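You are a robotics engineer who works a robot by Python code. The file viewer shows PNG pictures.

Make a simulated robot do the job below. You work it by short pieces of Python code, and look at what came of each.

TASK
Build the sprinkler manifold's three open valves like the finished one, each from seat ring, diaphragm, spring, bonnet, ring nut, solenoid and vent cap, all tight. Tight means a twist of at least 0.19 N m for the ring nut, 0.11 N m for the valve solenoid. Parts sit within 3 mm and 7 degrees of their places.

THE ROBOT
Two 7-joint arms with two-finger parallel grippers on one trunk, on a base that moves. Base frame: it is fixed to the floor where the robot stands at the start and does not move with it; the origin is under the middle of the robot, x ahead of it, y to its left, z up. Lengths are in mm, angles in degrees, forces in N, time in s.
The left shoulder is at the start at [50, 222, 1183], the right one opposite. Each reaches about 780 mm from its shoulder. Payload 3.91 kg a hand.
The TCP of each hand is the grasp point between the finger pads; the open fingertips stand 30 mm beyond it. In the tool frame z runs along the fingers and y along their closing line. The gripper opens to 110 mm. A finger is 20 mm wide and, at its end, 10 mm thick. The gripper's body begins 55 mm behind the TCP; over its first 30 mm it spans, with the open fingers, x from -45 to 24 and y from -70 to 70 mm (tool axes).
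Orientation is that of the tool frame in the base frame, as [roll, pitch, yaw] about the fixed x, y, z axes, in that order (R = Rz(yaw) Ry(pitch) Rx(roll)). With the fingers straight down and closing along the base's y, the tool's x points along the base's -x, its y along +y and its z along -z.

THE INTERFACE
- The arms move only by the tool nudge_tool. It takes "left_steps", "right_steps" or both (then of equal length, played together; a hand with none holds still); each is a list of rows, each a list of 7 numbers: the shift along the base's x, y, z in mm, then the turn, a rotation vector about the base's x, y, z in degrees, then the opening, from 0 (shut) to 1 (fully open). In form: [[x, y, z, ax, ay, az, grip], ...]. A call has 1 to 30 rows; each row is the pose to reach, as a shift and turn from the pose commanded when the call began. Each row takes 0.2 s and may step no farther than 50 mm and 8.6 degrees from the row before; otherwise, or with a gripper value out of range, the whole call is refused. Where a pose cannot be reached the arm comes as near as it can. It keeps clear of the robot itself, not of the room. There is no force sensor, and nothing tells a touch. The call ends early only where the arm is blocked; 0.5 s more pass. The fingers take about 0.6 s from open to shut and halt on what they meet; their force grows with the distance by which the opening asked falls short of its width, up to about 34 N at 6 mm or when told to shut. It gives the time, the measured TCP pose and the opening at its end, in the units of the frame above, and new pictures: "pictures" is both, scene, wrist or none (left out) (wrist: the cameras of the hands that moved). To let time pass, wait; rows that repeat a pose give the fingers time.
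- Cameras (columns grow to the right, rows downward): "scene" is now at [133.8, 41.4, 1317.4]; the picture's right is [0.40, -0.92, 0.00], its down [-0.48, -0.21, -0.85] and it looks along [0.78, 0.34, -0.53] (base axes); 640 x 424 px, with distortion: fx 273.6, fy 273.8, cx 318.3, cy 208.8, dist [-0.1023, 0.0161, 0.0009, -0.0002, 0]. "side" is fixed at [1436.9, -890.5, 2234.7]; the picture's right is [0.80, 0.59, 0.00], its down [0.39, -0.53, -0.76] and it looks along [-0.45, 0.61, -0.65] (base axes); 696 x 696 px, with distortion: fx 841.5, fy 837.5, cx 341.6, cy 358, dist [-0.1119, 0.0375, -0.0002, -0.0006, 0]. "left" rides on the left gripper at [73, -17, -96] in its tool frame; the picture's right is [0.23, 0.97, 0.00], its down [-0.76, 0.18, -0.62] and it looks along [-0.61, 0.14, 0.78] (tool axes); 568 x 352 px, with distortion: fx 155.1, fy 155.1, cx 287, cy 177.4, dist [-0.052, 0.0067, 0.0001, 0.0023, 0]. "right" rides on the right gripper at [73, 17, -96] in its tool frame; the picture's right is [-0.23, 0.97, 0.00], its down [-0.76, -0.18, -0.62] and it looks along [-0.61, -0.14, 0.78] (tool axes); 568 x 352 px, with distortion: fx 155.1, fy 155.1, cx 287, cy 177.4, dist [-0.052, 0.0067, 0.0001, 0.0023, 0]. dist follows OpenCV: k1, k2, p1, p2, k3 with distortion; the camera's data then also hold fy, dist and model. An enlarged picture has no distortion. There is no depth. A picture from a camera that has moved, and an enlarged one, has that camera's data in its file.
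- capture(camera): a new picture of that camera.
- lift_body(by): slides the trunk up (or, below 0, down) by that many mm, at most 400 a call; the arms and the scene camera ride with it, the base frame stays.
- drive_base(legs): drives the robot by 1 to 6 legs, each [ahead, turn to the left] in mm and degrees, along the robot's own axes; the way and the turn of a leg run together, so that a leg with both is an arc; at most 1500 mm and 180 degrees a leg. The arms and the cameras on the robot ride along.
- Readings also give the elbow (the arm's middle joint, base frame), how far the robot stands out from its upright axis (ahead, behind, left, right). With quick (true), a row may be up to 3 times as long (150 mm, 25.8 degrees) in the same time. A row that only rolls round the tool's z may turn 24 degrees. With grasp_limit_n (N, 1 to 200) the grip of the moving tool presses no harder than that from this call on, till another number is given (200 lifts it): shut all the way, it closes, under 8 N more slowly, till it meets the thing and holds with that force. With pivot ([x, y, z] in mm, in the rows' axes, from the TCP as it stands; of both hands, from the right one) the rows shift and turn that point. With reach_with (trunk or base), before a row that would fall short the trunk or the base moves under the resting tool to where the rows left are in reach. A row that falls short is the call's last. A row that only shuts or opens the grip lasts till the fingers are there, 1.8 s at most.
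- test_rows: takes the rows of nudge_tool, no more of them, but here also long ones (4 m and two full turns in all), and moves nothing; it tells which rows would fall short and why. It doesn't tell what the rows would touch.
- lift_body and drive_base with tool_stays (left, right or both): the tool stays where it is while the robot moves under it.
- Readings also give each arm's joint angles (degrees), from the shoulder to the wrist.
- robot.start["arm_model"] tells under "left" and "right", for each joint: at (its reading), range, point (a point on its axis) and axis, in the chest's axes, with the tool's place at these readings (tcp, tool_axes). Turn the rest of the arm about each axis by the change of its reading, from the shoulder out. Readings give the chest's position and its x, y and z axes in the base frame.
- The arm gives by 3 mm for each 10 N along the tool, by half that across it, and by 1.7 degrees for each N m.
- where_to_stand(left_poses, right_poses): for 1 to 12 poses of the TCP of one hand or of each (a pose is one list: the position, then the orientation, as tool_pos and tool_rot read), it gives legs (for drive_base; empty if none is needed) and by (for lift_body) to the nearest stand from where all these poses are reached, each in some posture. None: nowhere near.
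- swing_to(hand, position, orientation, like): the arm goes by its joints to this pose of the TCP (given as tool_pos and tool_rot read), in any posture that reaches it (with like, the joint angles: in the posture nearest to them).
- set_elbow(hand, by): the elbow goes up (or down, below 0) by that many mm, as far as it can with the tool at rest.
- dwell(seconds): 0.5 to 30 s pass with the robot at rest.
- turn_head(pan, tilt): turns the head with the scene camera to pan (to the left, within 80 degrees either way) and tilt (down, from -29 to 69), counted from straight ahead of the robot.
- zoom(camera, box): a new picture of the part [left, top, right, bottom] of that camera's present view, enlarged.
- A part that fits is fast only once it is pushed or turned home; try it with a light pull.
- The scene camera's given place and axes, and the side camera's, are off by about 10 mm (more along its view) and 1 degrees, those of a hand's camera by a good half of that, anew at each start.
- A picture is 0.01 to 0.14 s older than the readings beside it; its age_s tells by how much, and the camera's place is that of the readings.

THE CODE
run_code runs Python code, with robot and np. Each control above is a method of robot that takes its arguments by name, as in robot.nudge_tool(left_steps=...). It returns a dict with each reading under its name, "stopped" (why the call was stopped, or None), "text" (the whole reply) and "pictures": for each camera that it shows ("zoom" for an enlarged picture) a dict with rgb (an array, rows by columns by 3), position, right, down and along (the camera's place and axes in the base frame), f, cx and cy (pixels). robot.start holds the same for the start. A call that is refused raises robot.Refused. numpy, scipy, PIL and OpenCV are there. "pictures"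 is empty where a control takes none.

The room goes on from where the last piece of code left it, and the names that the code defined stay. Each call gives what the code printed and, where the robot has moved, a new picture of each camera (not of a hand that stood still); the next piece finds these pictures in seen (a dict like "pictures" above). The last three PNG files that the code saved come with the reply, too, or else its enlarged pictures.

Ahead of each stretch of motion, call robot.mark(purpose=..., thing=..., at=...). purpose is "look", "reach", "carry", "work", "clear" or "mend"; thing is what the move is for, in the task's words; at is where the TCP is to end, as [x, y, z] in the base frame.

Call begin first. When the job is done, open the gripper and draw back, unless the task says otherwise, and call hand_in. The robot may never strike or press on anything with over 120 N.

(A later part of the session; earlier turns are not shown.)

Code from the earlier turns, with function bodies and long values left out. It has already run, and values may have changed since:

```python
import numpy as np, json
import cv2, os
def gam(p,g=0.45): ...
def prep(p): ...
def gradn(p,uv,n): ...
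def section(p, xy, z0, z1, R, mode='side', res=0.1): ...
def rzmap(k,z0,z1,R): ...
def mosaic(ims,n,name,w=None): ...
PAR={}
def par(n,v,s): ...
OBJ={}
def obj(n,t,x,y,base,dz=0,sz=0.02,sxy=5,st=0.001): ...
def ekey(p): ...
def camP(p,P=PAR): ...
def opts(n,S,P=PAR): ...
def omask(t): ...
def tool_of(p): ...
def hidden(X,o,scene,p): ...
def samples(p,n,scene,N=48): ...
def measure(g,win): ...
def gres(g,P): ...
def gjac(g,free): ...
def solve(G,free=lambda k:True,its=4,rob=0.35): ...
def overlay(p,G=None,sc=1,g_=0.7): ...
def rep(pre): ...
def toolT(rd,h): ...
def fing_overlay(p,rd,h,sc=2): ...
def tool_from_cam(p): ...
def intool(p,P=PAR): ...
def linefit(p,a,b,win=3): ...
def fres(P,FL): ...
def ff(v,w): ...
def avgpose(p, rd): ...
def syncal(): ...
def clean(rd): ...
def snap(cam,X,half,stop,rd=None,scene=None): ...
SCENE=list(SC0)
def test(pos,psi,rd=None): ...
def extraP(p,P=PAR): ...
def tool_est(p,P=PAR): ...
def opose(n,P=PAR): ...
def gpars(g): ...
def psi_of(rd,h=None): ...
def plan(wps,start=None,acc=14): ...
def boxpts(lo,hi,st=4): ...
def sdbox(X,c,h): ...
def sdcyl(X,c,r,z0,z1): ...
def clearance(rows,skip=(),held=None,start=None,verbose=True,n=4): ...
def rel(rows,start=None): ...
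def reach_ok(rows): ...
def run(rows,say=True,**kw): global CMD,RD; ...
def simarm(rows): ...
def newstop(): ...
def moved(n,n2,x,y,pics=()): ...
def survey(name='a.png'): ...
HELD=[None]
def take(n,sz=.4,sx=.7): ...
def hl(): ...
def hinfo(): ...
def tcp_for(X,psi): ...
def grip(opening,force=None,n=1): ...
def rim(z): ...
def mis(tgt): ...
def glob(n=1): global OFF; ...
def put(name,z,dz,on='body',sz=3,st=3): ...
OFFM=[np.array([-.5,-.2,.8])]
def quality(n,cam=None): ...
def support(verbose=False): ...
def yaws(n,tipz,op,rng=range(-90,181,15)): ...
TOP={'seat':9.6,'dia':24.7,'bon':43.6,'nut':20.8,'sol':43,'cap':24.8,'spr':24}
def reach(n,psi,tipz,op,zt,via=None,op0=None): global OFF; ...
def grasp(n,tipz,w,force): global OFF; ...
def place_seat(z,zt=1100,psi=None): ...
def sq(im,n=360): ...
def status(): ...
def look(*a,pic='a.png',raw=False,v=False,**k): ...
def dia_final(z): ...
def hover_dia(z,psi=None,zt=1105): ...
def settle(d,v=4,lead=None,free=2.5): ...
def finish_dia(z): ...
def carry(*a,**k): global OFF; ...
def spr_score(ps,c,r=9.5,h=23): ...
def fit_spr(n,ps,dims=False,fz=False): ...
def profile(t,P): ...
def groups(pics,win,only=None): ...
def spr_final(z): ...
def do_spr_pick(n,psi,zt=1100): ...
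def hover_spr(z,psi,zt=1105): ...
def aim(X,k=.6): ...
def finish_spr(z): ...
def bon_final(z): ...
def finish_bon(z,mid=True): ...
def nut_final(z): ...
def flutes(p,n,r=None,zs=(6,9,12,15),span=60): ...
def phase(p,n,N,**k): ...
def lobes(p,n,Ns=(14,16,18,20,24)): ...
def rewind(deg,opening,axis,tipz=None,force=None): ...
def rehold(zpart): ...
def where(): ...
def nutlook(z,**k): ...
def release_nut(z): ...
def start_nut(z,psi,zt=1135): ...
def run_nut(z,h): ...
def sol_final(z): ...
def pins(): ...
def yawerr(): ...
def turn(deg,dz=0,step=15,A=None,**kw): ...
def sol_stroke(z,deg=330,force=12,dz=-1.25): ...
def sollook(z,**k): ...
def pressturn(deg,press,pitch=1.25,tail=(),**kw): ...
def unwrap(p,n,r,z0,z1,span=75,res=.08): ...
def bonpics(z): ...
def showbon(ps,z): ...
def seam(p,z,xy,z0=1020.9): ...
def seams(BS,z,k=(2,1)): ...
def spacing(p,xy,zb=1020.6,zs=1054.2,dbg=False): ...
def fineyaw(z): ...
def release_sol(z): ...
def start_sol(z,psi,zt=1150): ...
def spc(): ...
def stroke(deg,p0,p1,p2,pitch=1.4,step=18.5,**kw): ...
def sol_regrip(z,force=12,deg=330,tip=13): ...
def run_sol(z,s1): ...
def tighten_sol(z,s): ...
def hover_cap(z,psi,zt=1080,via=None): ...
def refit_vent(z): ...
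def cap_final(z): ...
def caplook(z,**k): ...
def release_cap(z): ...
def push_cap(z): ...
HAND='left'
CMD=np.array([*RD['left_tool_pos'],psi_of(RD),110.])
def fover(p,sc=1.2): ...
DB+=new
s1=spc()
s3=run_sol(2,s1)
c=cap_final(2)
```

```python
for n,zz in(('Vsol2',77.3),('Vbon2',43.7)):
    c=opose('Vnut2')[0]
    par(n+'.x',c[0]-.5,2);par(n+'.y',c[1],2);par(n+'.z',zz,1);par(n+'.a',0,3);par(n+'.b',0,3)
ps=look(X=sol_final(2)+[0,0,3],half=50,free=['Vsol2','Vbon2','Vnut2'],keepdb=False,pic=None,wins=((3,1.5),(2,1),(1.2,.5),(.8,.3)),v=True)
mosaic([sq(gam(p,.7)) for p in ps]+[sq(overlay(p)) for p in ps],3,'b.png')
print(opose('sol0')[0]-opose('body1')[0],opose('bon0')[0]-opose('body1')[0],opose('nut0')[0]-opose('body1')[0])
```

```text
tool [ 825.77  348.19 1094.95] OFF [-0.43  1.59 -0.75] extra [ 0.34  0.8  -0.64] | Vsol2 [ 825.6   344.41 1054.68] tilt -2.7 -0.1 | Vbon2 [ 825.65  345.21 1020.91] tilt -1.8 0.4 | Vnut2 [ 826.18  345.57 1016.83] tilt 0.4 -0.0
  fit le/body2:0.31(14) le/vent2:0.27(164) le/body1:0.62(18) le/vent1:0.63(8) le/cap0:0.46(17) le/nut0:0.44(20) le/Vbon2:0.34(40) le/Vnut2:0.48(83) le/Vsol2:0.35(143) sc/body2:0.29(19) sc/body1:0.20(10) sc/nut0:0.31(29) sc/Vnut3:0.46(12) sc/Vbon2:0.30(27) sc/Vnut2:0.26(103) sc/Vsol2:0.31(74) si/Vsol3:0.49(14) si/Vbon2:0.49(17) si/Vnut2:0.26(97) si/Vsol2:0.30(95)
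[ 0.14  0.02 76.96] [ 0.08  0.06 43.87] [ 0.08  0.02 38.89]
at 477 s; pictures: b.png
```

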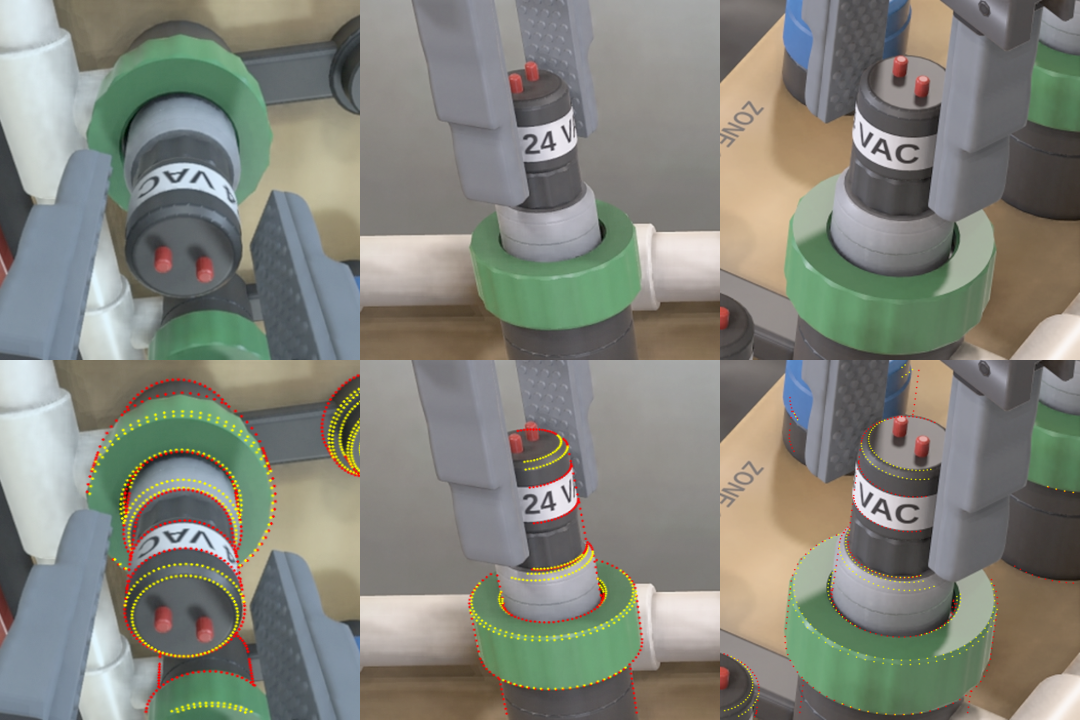

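```python
def survey(names,stop=None,hand=True,pic='b.png',tilt=3):
    global SCENE
    st=newstop(); old=list(SCENE); m={}
    for n in names:
        c=opose(n)[0]; k='S'+st+n; t=OBJ[n]['t']; fixed=t in('body','vent')
        obj(k,t,c[0],c[1],'board',c[2]-PAR['board'],.02 if fixed else 1,1.5,.001 if fixed else tilt); m[n]=k
    sc=[m.get(n,n) for n in old]
    ps=[snap(c,opose('body%d'%k)[0]+[-25,0,55],85,st,scene=sc) for c in('scene','side') for k in(1,2,3,4)]
    if hand: ps+=[snap(HAND,opose('body2')[0]+[0,0,70],55,st,scene=sc),snap(HAND,opose('vent2b' if 'vent2b' in OBJ else 'vent2')[0]+[0,0,15],45,st,scene=sc),snap(HAND,opose('body3')[0]+[0,0,50],55,st,scene=sc)]
    for win,rob in((2.5,1),(1.5,.6),(1,.35),(.7,.3)):
        G=groups(ps,win); sd=solve(G,free=lambda k:k.startswith(('S'+st,'scene@'+st+'.',HAND+'@'+st+'.')),rob=rob)
    for n,k in m.items(): print('%-7s'%n,opose(k)[0],'d',opose(k)[0]-opose(n)[0],'tilt %.1f %.1f'%(PAR[k+'.a'],PAR[k+'.b']),'sd',[round(float(sd.get(k+'.'+q,0)),2) for q in'xyzab'])
    print('scene',[round(float(PAR.get('scene@'+st+'.%d'%i,0)),2) for i in range(6)])
    mosaic([sq(overlay(p)) for p in ps],4,pic); return m,ps
print(SCENE)
m,ps=survey([n for n in SCENE if n!='capC'])
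```

```text
['capC', 'body2', 'vent2', 'body3', 'vent3', 'body4', 'vent4', 'body1', 'vent1', 'cap0', 'sol0', 'nut0', 'bon0', 'Vbon4', 'Vbon3', 'Vnut3', 'Vnut4', 'Vsol4', 'Vsol3', 'Vcap3', 'Vcap4', 'Vbon2', 'Vnut2', 'Vsol2']
body2   [825.63 345.76 977.08] d [-1.71 -0.29 -0.  ] tilt 0.0 0.0 sd [0.12, 0.1, 0.02, 0.0, 0.0]
vent2   [750.8  342.23 977.09] d [-1.7  -0.58  0.  ] tilt 0.0 0.0 sd [0.06, 0.06, 0.02, 0.0, 0.0]
body3   [831.06 228.04 977.08] d [-1.26 -0.32 -0.  ] tilt 0.0 0.0 sd [0.16, 0.11, 0.02, 0.0, 0.0]
vent3   [756.34 224.43 977.08] d [-1.15 -0.67 -0.  ] tilt 0.0 0.0 sd [0.17, 0.13, 0.02, 0.0, 0.0]
body4   [836.64 110.37 977.09] d [-1.33 -0.26  0.  ] tilt 0.0 0.0 sd [0.2, 0.15, 0.02, 0.0, 0.0]
vent4   [761.88 106.73 977.08] d [-0.83 -0.58  0.  ] tilt 0.0 0.0 sd [0.21, 0.16, 0.02, 0.0, 0.0]
body1   [820.07 463.57 977.08] d [-2.09 -0.3   0.  ] tilt 0.0 0.0 sd [0.2, 0.16, 0.02, 0.0, 0.0]
vent1   [745.26 459.97 977.08] d [-2.11 -0.63  0.  ] tilt 0.0 0.0 sd [0.16, 0.14, 0.02, 0.0, 0.0]
cap0    [745.31 459.73 991.21] d [-2.11 -0.81  0.01] tilt -1.4 0.5 sd [0.17, 0.2, 0.16, 0.79, 0.64]
sol0    [ 821.76  464.2  1053.23] d [-0.54  0.31 -0.82] tilt -0.3 0.4 sd [1.05, 0.51, 0.52, 0.41, 0.53]
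nut0    [ 820.    463.67 1016.03] d [-2.25 -0.22  0.06] tilt 0.1 0.2 sd [0.21, 0.19, 0.15, 0.4, 0.36]
bon0    [ 821.54  464.18 1020.62] d [-0.7   0.26 -0.33] tilt 0.4 -0.2 sd [1.21, 0.66, 0.79, 1.03, 1.64]
Vbon4   [ 836.52  110.71 1020.87] d [-0.58 -0.54 -0.22] tilt -0.7 -0.2 sd [0.38, 0.4, 0.24, 0.71, 0.68]
Vbon3   [ 831.29  227.9  1021.  ] d [-0.98 -0.37  0.09] tilt -0.2 -0.3 sd [0.29, 0.31, 0.21, 0.59, 0.55]
Vnut3   [ 831.14  227.95 1016.09] d [-1.3  -0.46  0.12] tilt -0.3 0.4 sd [0.12, 0.13, 0.1, 0.27, 0.28]
Vnut4   [ 836.71  110.08 1016.25] d [-0.9  -0.5   0.08] tilt -0.3 0.0 sd [0.16, 0.17, 0.13, 0.34, 0.35]
Vsol4   [ 836.33  110.84 1054.34] d [-0.81 -0.41 -0.1 ] tilt -0.2 0.1 sd [0.16, 0.18, 0.11, 0.3, 0.29]
Vsol3   [ 831.    227.9  1054.35] d [-1.33 -0.21 -0.12] tilt -0.1 0.3 sd [0.13, 0.13, 0.08, 0.24, 0.24]
Vcap3   [756.28 223.88 991.17] d [-1.27 -1.05 -0.08] tilt -3.1 1.1 sd [0.15, 0.16, 0.1, 0.48, 0.48]
Vcap4   [761.83 106.32 991.24] d [-0.84 -0.92 -0.13] tilt -2.9 1.1 sd [0.2, 0.2, 0.14, 0.59, 0.62]
Vbon2   [ 824.91  345.45 1020.68] d [-0.74  0.23 -0.24] tilt -1.7 0.0 sd [0.25, 0.35, 0.28, 0.72, 0.53]
Vnut2   [ 825.64  345.87 1016.22] d [-0.55  0.3  -0.61] tilt 0.1 0.1 sd [0.1, 0.13, 0.1, 0.27, 0.24]
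Vsol2   [ 825.02  344.19 1053.99] d [-0.59 -0.22 -0.69] tilt -3.7 -0.3 sd [0.15, 0.16, 0.11, 0.29, 0.3]
scene [0.04, 0.07, -0.16, 0.01, 0.0, -0.01]
at 477 s; pictures: b.png
```

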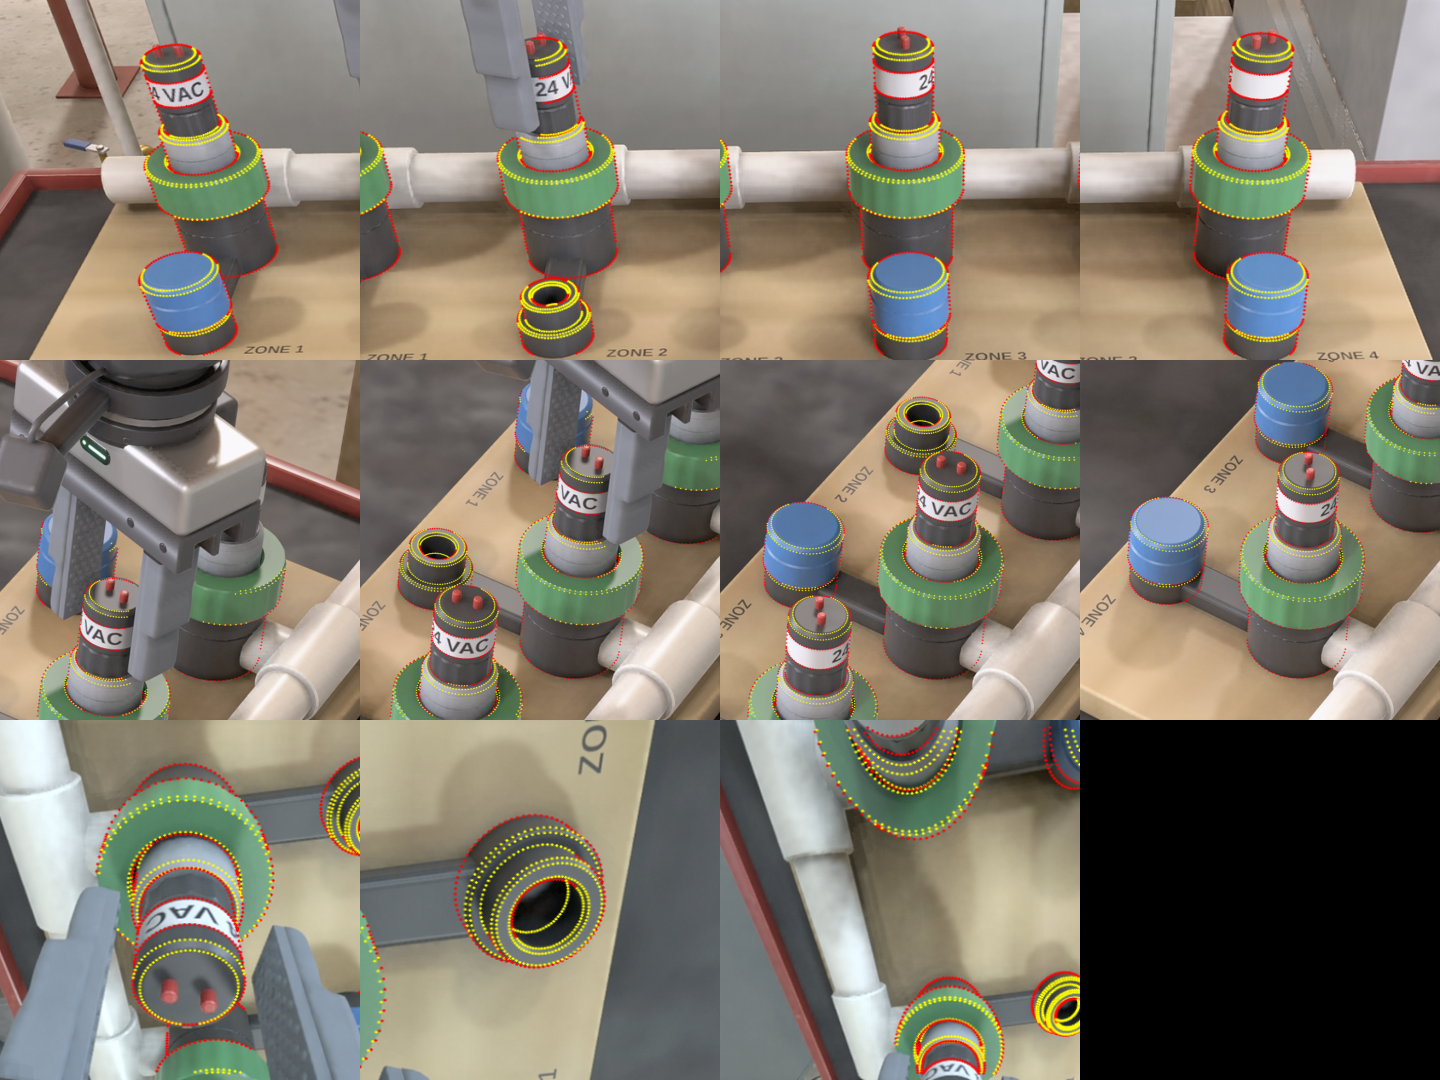

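```python
MAP=dict(m)
# adopt the surveyed places (old objects stay in the picture database under their old names)
NEW={n:opose(k)[0] for n,k in m.items()}
b2=NEW['body2']
DB_old=list(DB); DB.clear()
for n in ('body1','body2','body3','body4','vent1','vent2','vent3','vent4'):
    par(n+'.x',NEW[n][0],.2); par(n+'.y',NEW[n][1],.2)
for n,bb in (('sol0',1),('bon0',1),('nut0',1),('Vsol3',3),('Vbon3',3),('Vnut3',3),('Vsol4',4),('Vbon4',4),('Vnut4',4),('Vsol2',2),('Vbon2',2),('Vnut2',2)):
    c=NEW['body%d'%bb]; par(n+'.x',c[0],.5); par(n+'.y',c[1],.5); par(n+'.a',0,.5); par(n+'.b',0,.5)
    if bb==2: par(n+'.z',{'Vsol2':77.25,'Vbon2':43.85,'Vnut2':39.15}[n],.3)
for n,v in(('cap0',1),('Vcap3',3),('Vcap4',4)):
    c=NEW['vent%d'%v]; par(n+'.x',c[0],.5); par(n+'.y',c[1],.5)
st=ps[0]['stop']
P=[snap(c,b2+[0,0,80],42,st) for c in('scene','side','left')]
mosaic([cv2.resize(sq(gam(p,.7)),(520,520)) for p in P]+[cv2.resize(sq(overlay(p)),(520,520)) for p in P],3,'b.png')
```

```text
at 477 s; pictures: b.png
```

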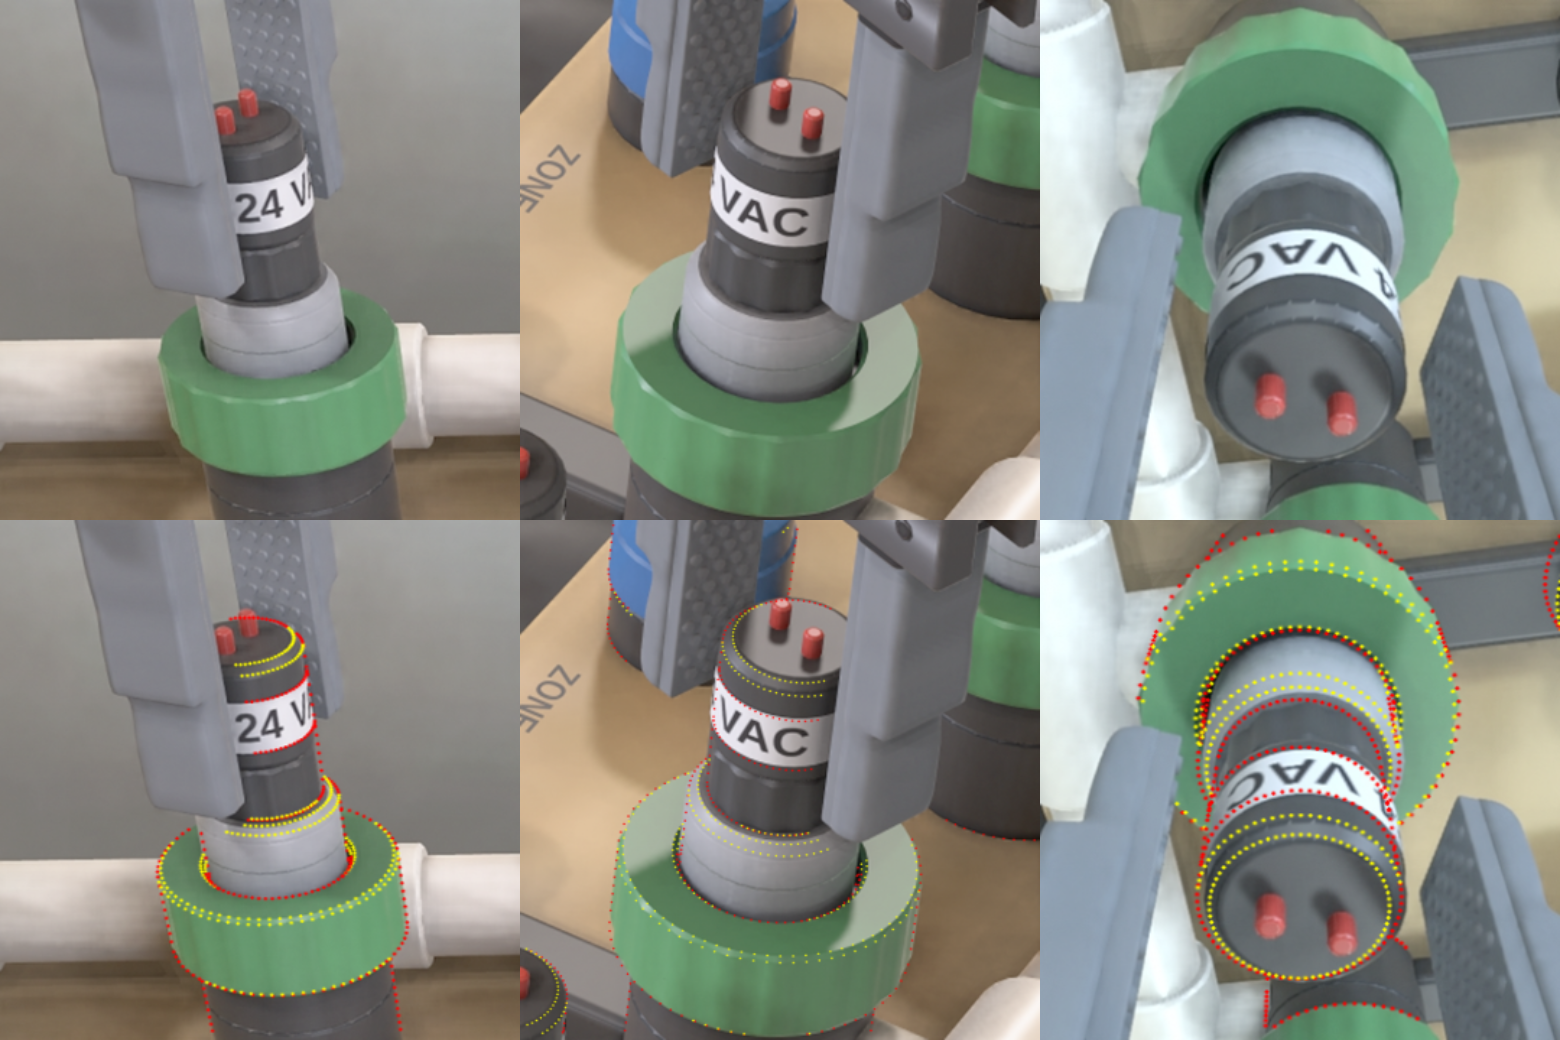

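```python
HELD[0]=None
c=opose('capC')[0]; OFF=OFFM[0].copy(); h=c+[0,0,TOP['cap']+40]-OFF
wps=[(CMD[0],CMD[1],1166,CMD[3],42,35,28),(700,280,1150,45,46,44,90),(h[0],h[1],1085,10,52,44,40),(*h,10,52,22)]
rows=plan(wps); k=int(np.argmax(rows[:,2]>CMD[2]+6)); cl=clearance(rows[k+1:],start=rows[k]); ok=reach_ok(rows); print(cl,ok)
assert cl>4 and ok
robot.mark(purpose='reach',thing='vent cap',at=[float(v) for v in c+[0,0,37]]); run(rows)
look(X=c+[0,0,TOP['cap']/2],free=['capC'],wins=((2.5,1),(1.2,.4),(.7,.3))); print(quality('capC'),opose('capC')[0]-c)
```

```text
rows 14 clear: [('Vsol2', 6.4), ('capC', 12.2), ('Vbon2', 22.2), ('table', 35.3)]
6.440035204514608 True
t=479.9 err [-0.51  0.2  -1.7 ] dyaw 0.2 tilt 0.0 0.1 gap 51.0 q [80, 40, -80, 75, -98, 92, -90] elb z 1204 chest 1243
tool [ 694.52   25.86 1022.98] OFF [-1.39  0.16 -1.62] extra [-0.74  0.2  -0.54] | capC [695.42  25.53 959.31] tilt 0.0 0.0
(np.float64(0.23518714546368283), np.float64(73.72718179925056), np.float64(89.80000000000001)) [0.11 0.03 0.  ]
at 480 s; pictures: scene, left, side, a.png
```

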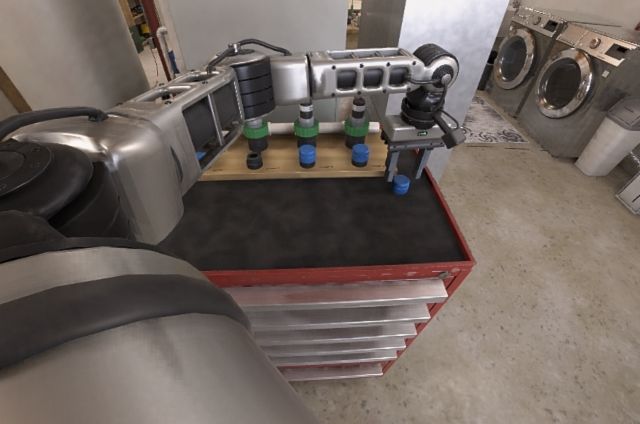

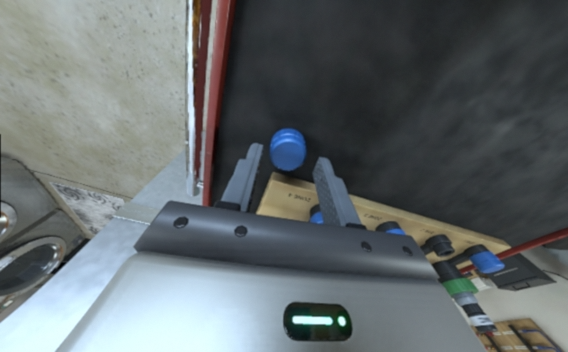

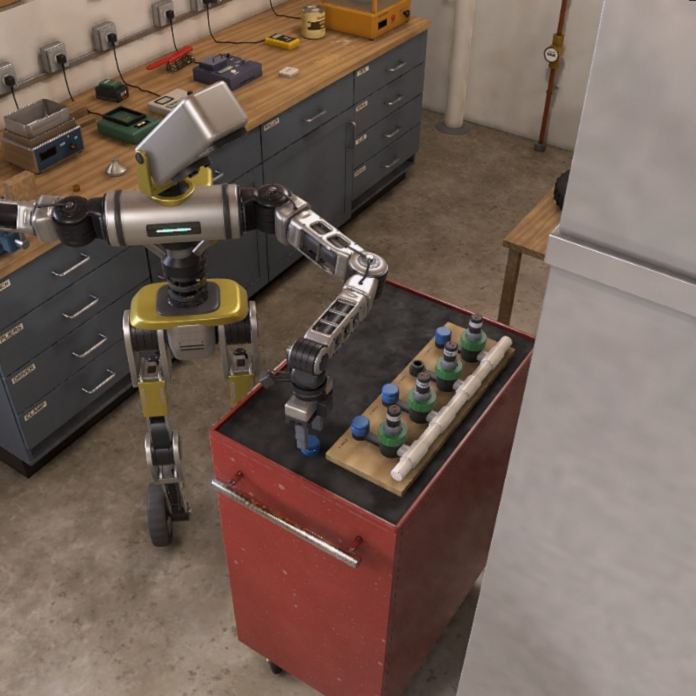

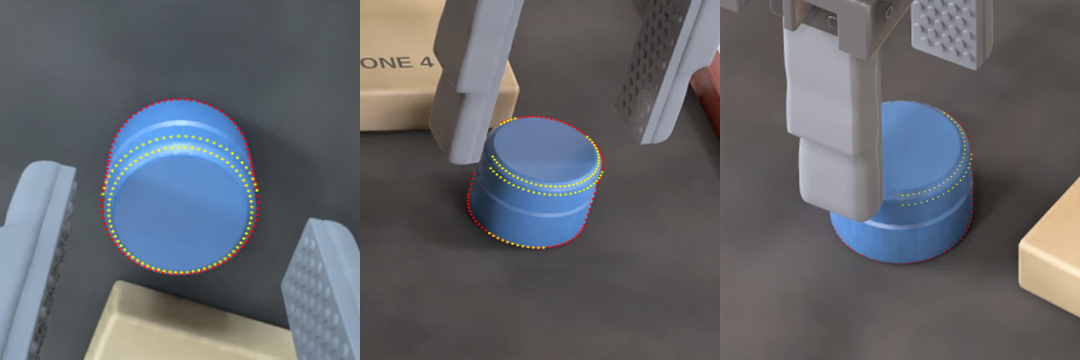

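```python
grasp('capC',7,36.6,34)
print(cap_final(2))
OFFM[0][:]=[-.8,0,-.5]
hover_cap(2,3,zt=1080,via=(690,250))
```

```text
rows 4 clear: [('board', 35.8), ('rimR', 35.9), ('Vcap4', 38.7), ('vent4', 53.0)]
t=481.8 err [-1.22  1.05 -1.26] dyaw 0.3 tilt 0.0 0.1 gap 36.7 q [78, 40, -81, 74, -99, 89, -90] elb z 1195 chest 1243
held at [ -0.   0. -37.] gap 36.7
[750.8  342.23 991.21]
rows 12 clear: [('vent2', 5.8), ('Vsol2', 16.5), ('Vnut2', 25.0), ('board', 29.2)]
t=485.0 err [1.3  0.57 1.19] dyaw 0.0 tilt 0.0 -0.1 gap 36.7 q [76, 92, -78, 97, -90, 88, -126] elb z 1244 chest 1241
tool [ 752.81  341.94 1044.9 ] OFF [ 1.21 -0.3   1.19] extra [-0.7  -0.02 -0.54] | held [ -0.36   0.33 -37.21   0.46   0.27]
  fit le/vent2:0.18(51) le/hcap21s:0.25(57) sc/body2:0.15(13) sc/vent2:0.21(96) sc/body1:0.18(24) sc/nut0:0.19(12) sc/Vnut2:0.22(37) sc/hcap21s:0.22(48) si/body2:0.08(10) si/vent2:0.19(50) si/vent1:0.10(10) si/Vsol3:0.22(92) si/Vnut2:0.22(29) si/hcap21s:0.20(25)
  to go [ -1.55   0.04 -16.48]
at 485 s; pictures: scene, left, side, a.png
```

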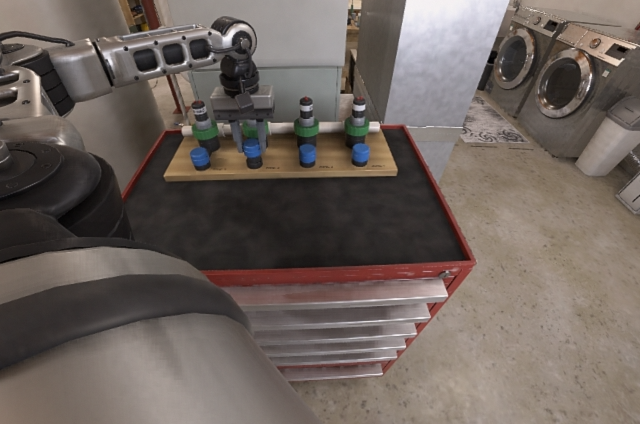

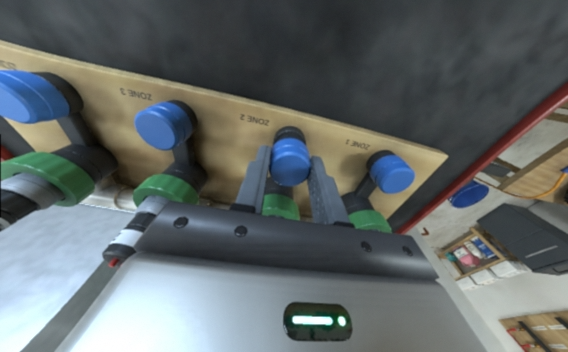

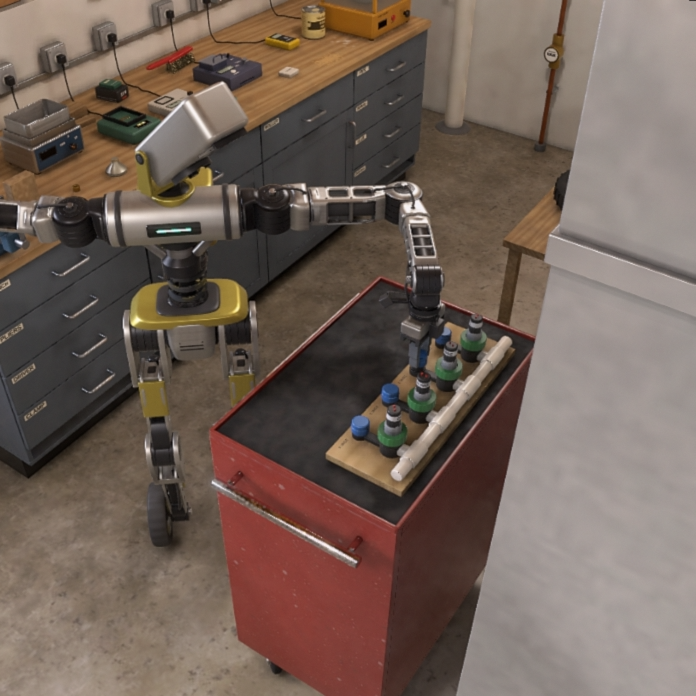

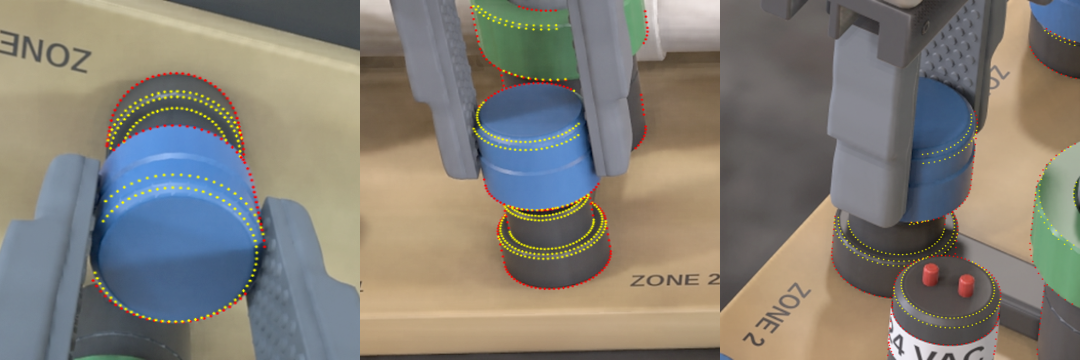

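```python
d=push_cap(2); print(d,OFF)
```

```text
tool [ 752.86  341.92 1044.89] OFF [ 1.26 -0.31  1.19] extra [-0.65 -0.03 -0.55] | held [ -0.39   0.31 -37.19   0.37   0.19] | vent2b [750.87 342.22 977.08] tilt 0.0 0.0
  fit le/vent2b:0.17(51) le/hcap21s:0.27(57) sc/body2:0.15(13) sc/vent2b:0.20(94) sc/body1:0.18(23) sc/nut0:0.18(12) sc/Vnut2:0.22(37) sc/hcap21s:0.20(47) si/body2:0.09(10) si/vent2b:0.18(50) si/vent1:0.11(10) si/Vsol3:0.22(92) si/Vnut2:0.22(29) si/hcap21s:0.21(25)
was [750.8  342.23 977.09]
  to go [ -1.51   0.06 -16.51]
t=486.6 err [ 0.59 -0.19  0.79] dyaw 0.0 tilt 0.1 -0.1 gap 36.7 q [74, 92, -79, 97, -90, 85, -126] elb z 1244 chest 1241
tool [ 750.91  342.16 1027.67] OFF [ 0.2  -0.03  0.96] extra [-1.03  0.31 -0.03] | held [ -0.57   0.24 -36.85   0.56   0.56]
  to go [ 0.63 -0.11  0.38]
t=487.5 err [ 0.19 -0.19  9.09] dyaw 0.3 tilt 0.2 0.6 gap 36.7 q [74, 92, -79, 97, -90, 84, -125] elb z 1244 chest 1242
tool [ 750.42  342.15 1027.72] OFF [-0.28 -0.04  9.51] extra [-0.94  0.18 -0.25] | held [ -0.5    0.25 -36.86   0.47   0.63]
  to go [ 0.57 -0.09  0.35]
t=488.3 err [ 0.99 -0.49 -2.92] dyaw 0.1 tilt 0.1 0.2 gap 36.6 q [74, 92, -79, 98, -90, 85, -125] elb z 1245 chest 1241
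tool [ 751.31  341.98 1027.91] OFF [ 0.6  -0.21 -2.61] extra [-1.06 -0.28 -0.11] | held [ -0.51   0.2  -36.65   0.59   0.6 ]
  to go [-0.07  0.1  -0.05]
[-0.07  0.1  -0.05] [ 0.6  -0.21 -2.61]
at 488 s; pictures: scene, left, side, a.png
```

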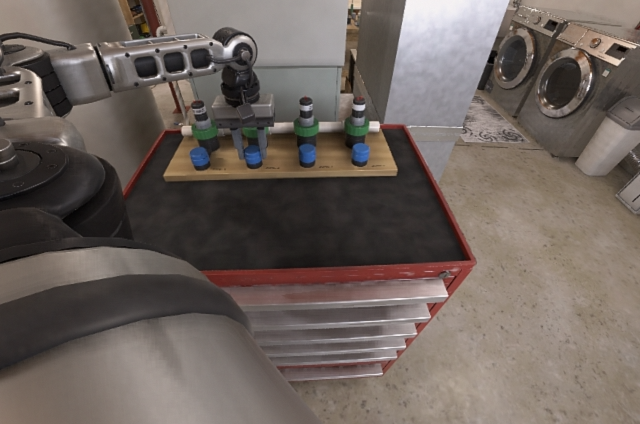

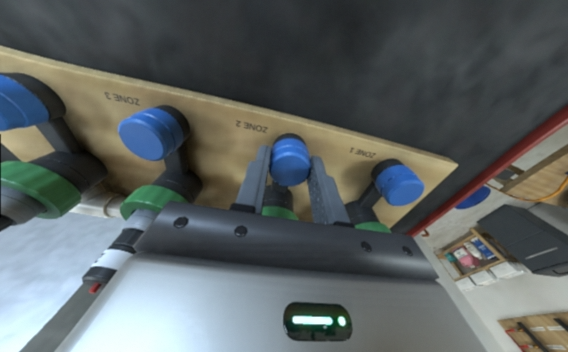

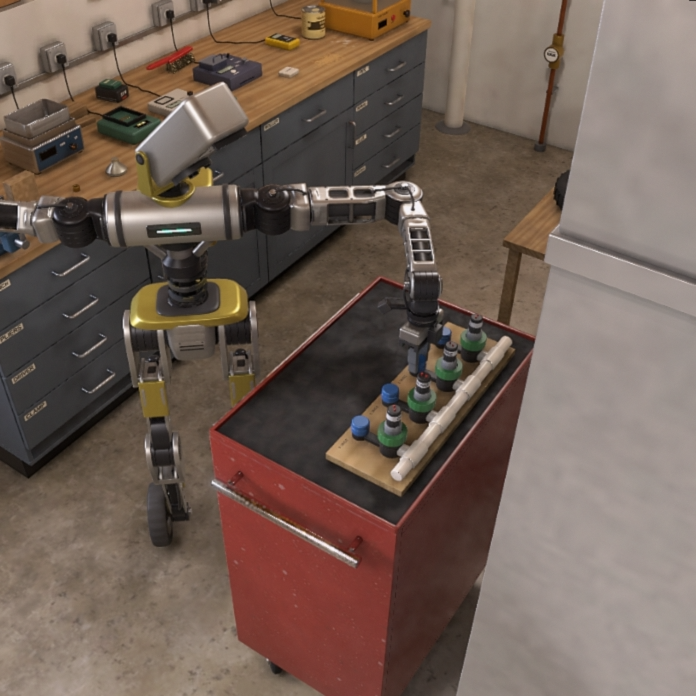

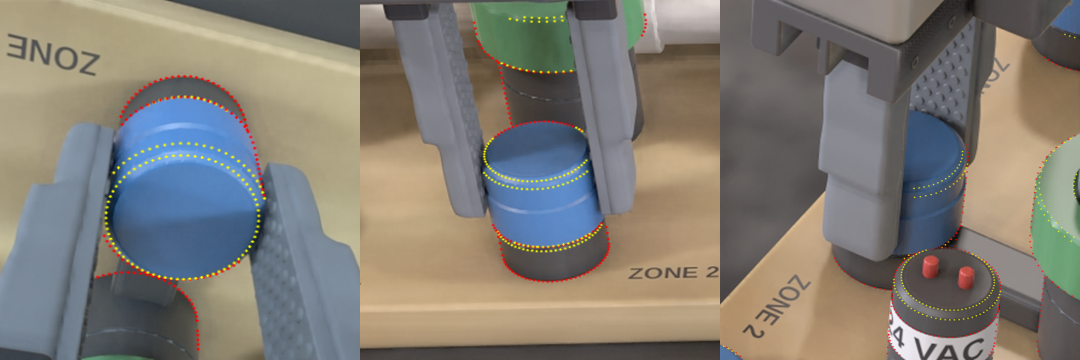

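```python
release_cap(2)
wps=[(CMD[0]-3,CMD[1],1085,CMD[3],52,30,25),(590,480,1140,15,70,40)]
rows=plan(wps); k=int(np.argmax(rows[:,2]>CMD[2]+6)); cl=clearance(rows[k+1:],start=rows[k]); ok=reach_ok(rows); print(cl,ok)
assert cl>4 and ok
robot.mark(purpose='clear',thing='vent cap',at=[590.,480.,1140.]); run(rows)
```

```text
t=489.0 err [-0.61  1.61 -0.72] dyaw 0.2 tilt 0.0 -0.1 gap 50.2 q [74, 92, -79, 97, -90, 85, -126] elb z 1245 chest 1242
tool [ 749.55  342.3  1029.76] OFF [-1.16  0.11 -0.76] extra [-0.74 -0.33 -0.06] | Vcap2 [750.77 342.28 991.3 ] tilt 1.0 0.1
should be [750.87 342.22 991.2 ]
rows 9 clear: [('Vcap2', 5.9), ('vent2b', 15.9), ('Vsol2', 18.2), ('board', 36.8)]
5.919550868166311 True
t=491.3 err [ 0.3  0.4 -1.6] dyaw -0.1 tilt 0.2 0.1 gap 69.5 q [83, 134, -68, 127, -76, 100, -124] elb z 1272 chest 1241
at 491 s; pictures: scene, left, side, b.png
```

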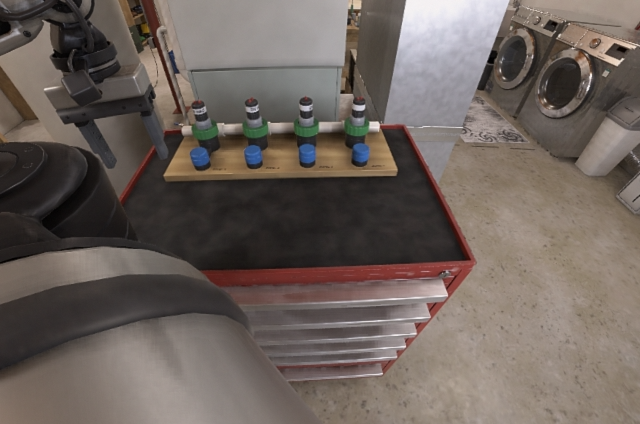

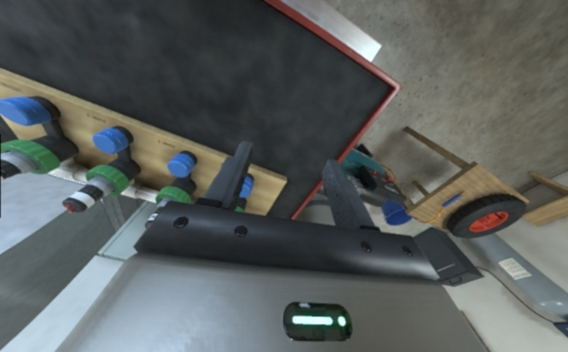

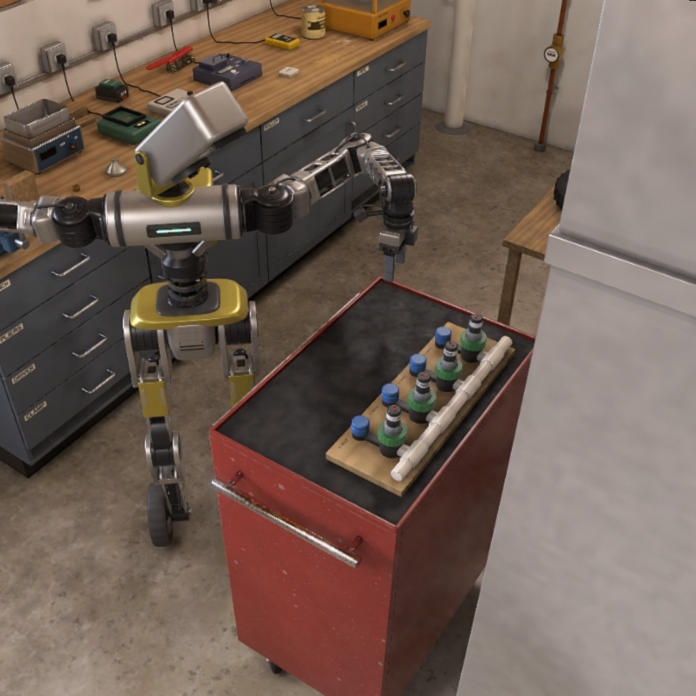

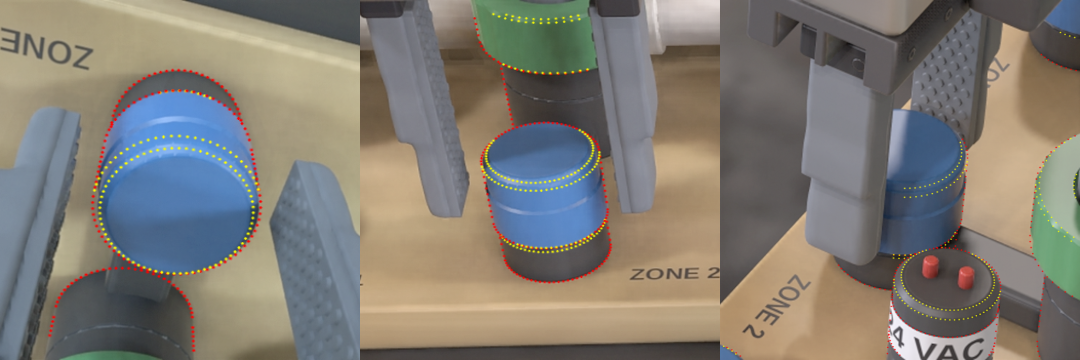

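```python
m,ps=survey([n for n in SCENE],hand=False,pic='a.png')
P_=lambda n:opose(m[n])[0]
vn=lambda z:'vent%sb'%z if 'vent%sb'%z in m else 'vent%s'%z
for z,(s,b,nu,cp) in {1:('sol0','bon0','nut0','cap0'),2:('Vsol2','Vbon2','Vnut2','Vcap2'),3:('Vsol3','Vbon3','Vnut3','Vcap3'),4:('Vsol4','Vbon4','Vnut4','Vcap4')}.items():
    B=P_('body%d'%z); st=ps[0]['stop']; c=P_(s)
    print(z,'sol',P_(s)-B,'bon',P_(b)-B,'nut',P_(nu)-B,'cap',P_(cp)-P_(vn(z)),'label',[spacing(snap(cam,c+[0,0,3],24,st),c) for cam in('scene','side')])
Q=[snap(c,opose('body%d'%k)[0]+[-25,0,55],85,st) for c in('scene','side') for k in(1,2,3,4)]
mosaic([sq(gam(p,.8)) for p in Q],4,'b.png')
```

```text
body2   [825.63 345.75 977.08] d [-0.   -0.02 -0.  ] tilt 0.0 0.0 sd [0.14, 0.11, 0.02, 0.0, 0.0]
vent2b  [750.78 342.2  977.08] d [-0.09 -0.01 -0.  ] tilt 0.0 0.0 sd [0.16, 0.13, 0.02, 0.0, 0.0]
body3   [831.09 228.03 977.08] d [ 0.02 -0.01 -0.  ] tilt 0.0 0.0 sd [0.15, 0.11, 0.02, 0.0, 0.0]
vent3   [756.22 224.44 977.08] d [-0.11  0.01  0.  ] tilt 0.0 0.0 sd [0.16, 0.13, 0.02, 0.0, 0.0]
body4   [836.58 110.34 977.09] d [-0.07 -0.04  0.  ] tilt 0.0 0.0 sd [0.2, 0.15, 0.02, 0.0, 0.0]
vent4   [761.72 106.72 977.08] d [-0.16 -0.01  0.  ] tilt 0.0 0.0 sd [0.2, 0.16, 0.02, 0.0, 0.0]
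body1   [820.03 463.53 977.08] d [-0.04 -0.03  0.  ] tilt 0.0 0.0 sd [0.13, 0.12, 0.02, 0.0, 0.0]
vent1   [745.16 459.98 977.08] d [-0.1   0.01 -0.  ] tilt 0.0 0.0 sd [0.16, 0.12, 0.02, 0.0, 0.0]
cap0    [745.38 459.53 991.22] d [ 0.11 -0.45  0.02] tilt -2.9 -0.6 sd [0.15, 0.18, 0.14, 0.47, 0.55]
sol0    [ 820.06  463.42 1054.06] d [-0.02 -0.15  0.02] tilt -0.4 0.0 sd [0.16, 0.17, 0.11, 0.31, 0.32]
nut0    [ 819.95  463.72 1015.95] d [-0.13  0.15 -0.02] tilt 0.1 0.2 sd [0.13, 0.16, 0.13, 0.3, 0.28]
bon0    [ 820.04  463.3  1020.81] d [-0.04 -0.26 -0.14] tilt -0.6 0.0 sd [0.34, 0.38, 0.29, 0.78, 0.73]
Vbon4   [ 836.49  110.75 1020.9 ] d [-0.16  0.38 -0.19] tilt -0.6 -0.4 sd [0.38, 0.41, 0.24, 0.73, 0.67]
Vbon3   [ 831.18  227.63 1020.88] d [ 0.12 -0.41 -0.02] tilt -0.7 -0.2 sd [0.31, 0.35, 0.21, 0.65, 0.58]
Vnut3   [ 831.15  228.09 1016.11] d [0.08 0.05 0.14] tilt -0.1 0.3 sd [0.13, 0.14, 0.11, 0.28, 0.28]
Vnut4   [ 836.72  110.2  1016.23] d [ 0.08 -0.18  0.06] tilt -0.1 0.0 sd [0.16, 0.18, 0.13, 0.34, 0.34]
Vsol4   [ 836.32  110.83 1054.36] d [-0.32  0.45 -0.07] tilt -0.2 0.1 sd [0.16, 0.18, 0.11, 0.3, 0.29]
Vsol3   [ 831.11  227.84 1054.3 ] d [ 0.05 -0.2  -0.18] tilt -0.2 0.1 sd [0.13, 0.14, 0.09, 0.26, 0.25]
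Vcap3   [756.31 223.9  991.16] d [-0.03 -0.52 -0.09] tilt -3.0 0.6 sd [0.15, 0.16, 0.11, 0.47, 0.5]
Vcap4   [761.72 106.22 991.23] d [-0.16 -0.5  -0.14] tilt -2.8 1.1 sd [0.2, 0.21, 0.14, 0.61, 0.64]
Vbon2   [ 825.1   345.71 1020.69] d [-0.53 -0.05 -0.25] tilt -1.2 -0.4 sd [0.29, 0.33, 0.22, 0.65, 0.58]
Vnut2   [ 825.65  345.87 1016.17] d [ 0.02  0.11 -0.06] tilt 0.2 0.1 sd [0.12, 0.14, 0.11, 0.27, 0.26]
Vsol2   [ 824.86  346.11 1054.3 ] d [-0.77  0.34 -0.03] tilt -0.3 0.0 sd [0.13, 0.16, 0.09, 0.27, 0.25]
Vcap2   [750.94 341.72 991.1 ] d [ 0.16 -0.56 -0.2 ] tilt -3.2 -0.3 sd [0.14, 0.15, 0.11, 0.44, 0.49]
scene [-0.03, -0.08, -0.16, 0.01, -0.01, -0.01]
1 sol [ 0.03 -0.12 76.98] bon [ 0.   -0.23 43.72] nut [-0.09  0.19 38.87] cap [ 0.22 -0.45 14.13] label [(np.float64(28.48), 51), (np.float64(28.34), 51)]
2 sol [-0.77  0.36 77.22] bon [-0.53 -0.04 43.61] nut [ 0.02  0.13 39.09] cap [ 0.15 -0.48 14.01] label [(np.float64(28.73), 51), (np.float64(28.65), 51)]
3 sol [ 0.02 -0.19 77.22] bon [ 0.09 -0.4  43.8 ] nut [ 0.06  0.06 39.03] cap [ 0.09 -0.54 14.08] label [(np.float64(28.81), 51), (np.float64(28.62), 51)]
4 sol [-0.26  0.49 77.28] bon [-0.09  0.41 43.82] nut [ 0.14 -0.14 39.15] cap [-0.   -0.5  14.15] label [(np.float64(28.79), 51), (np.float64(28.61), 51)]
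at 491 s; pictures: a.png, b.png
```

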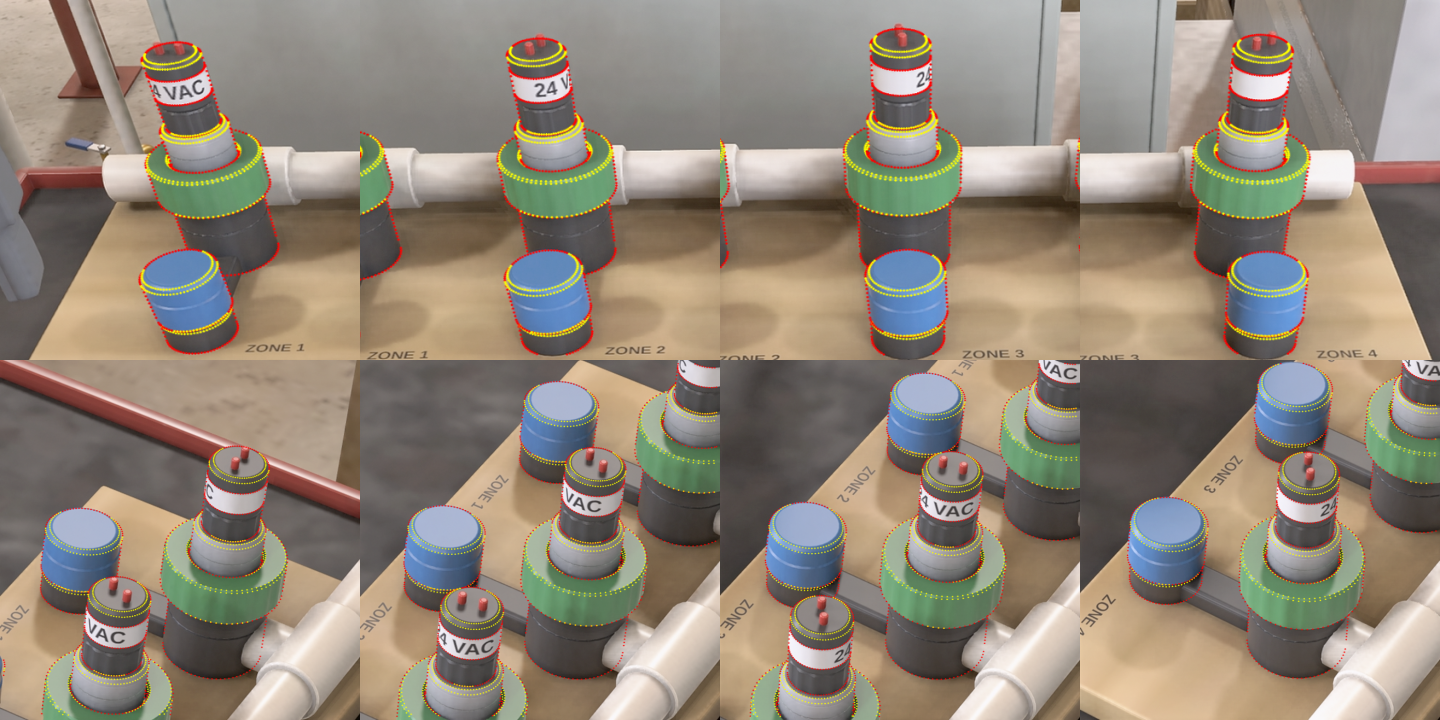

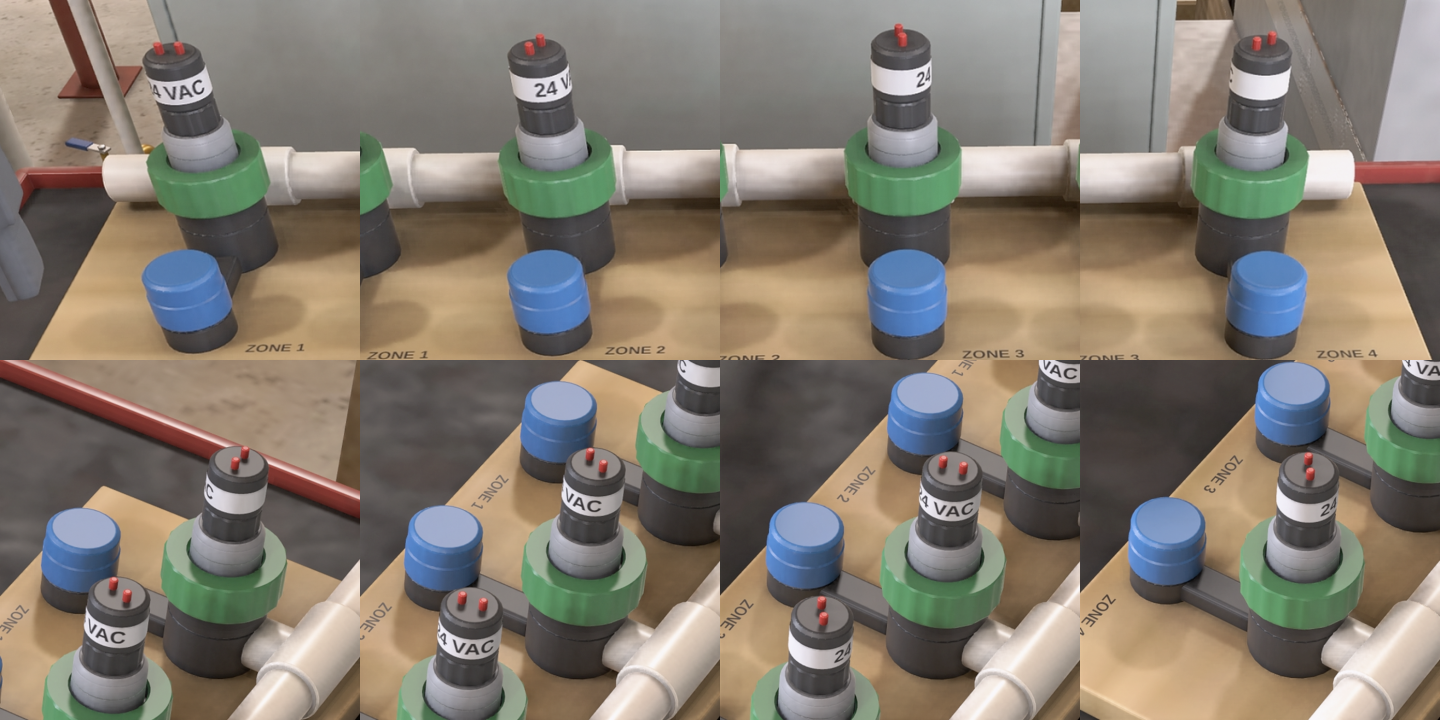

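Request:
hand_in()

```text
Handed in.
```

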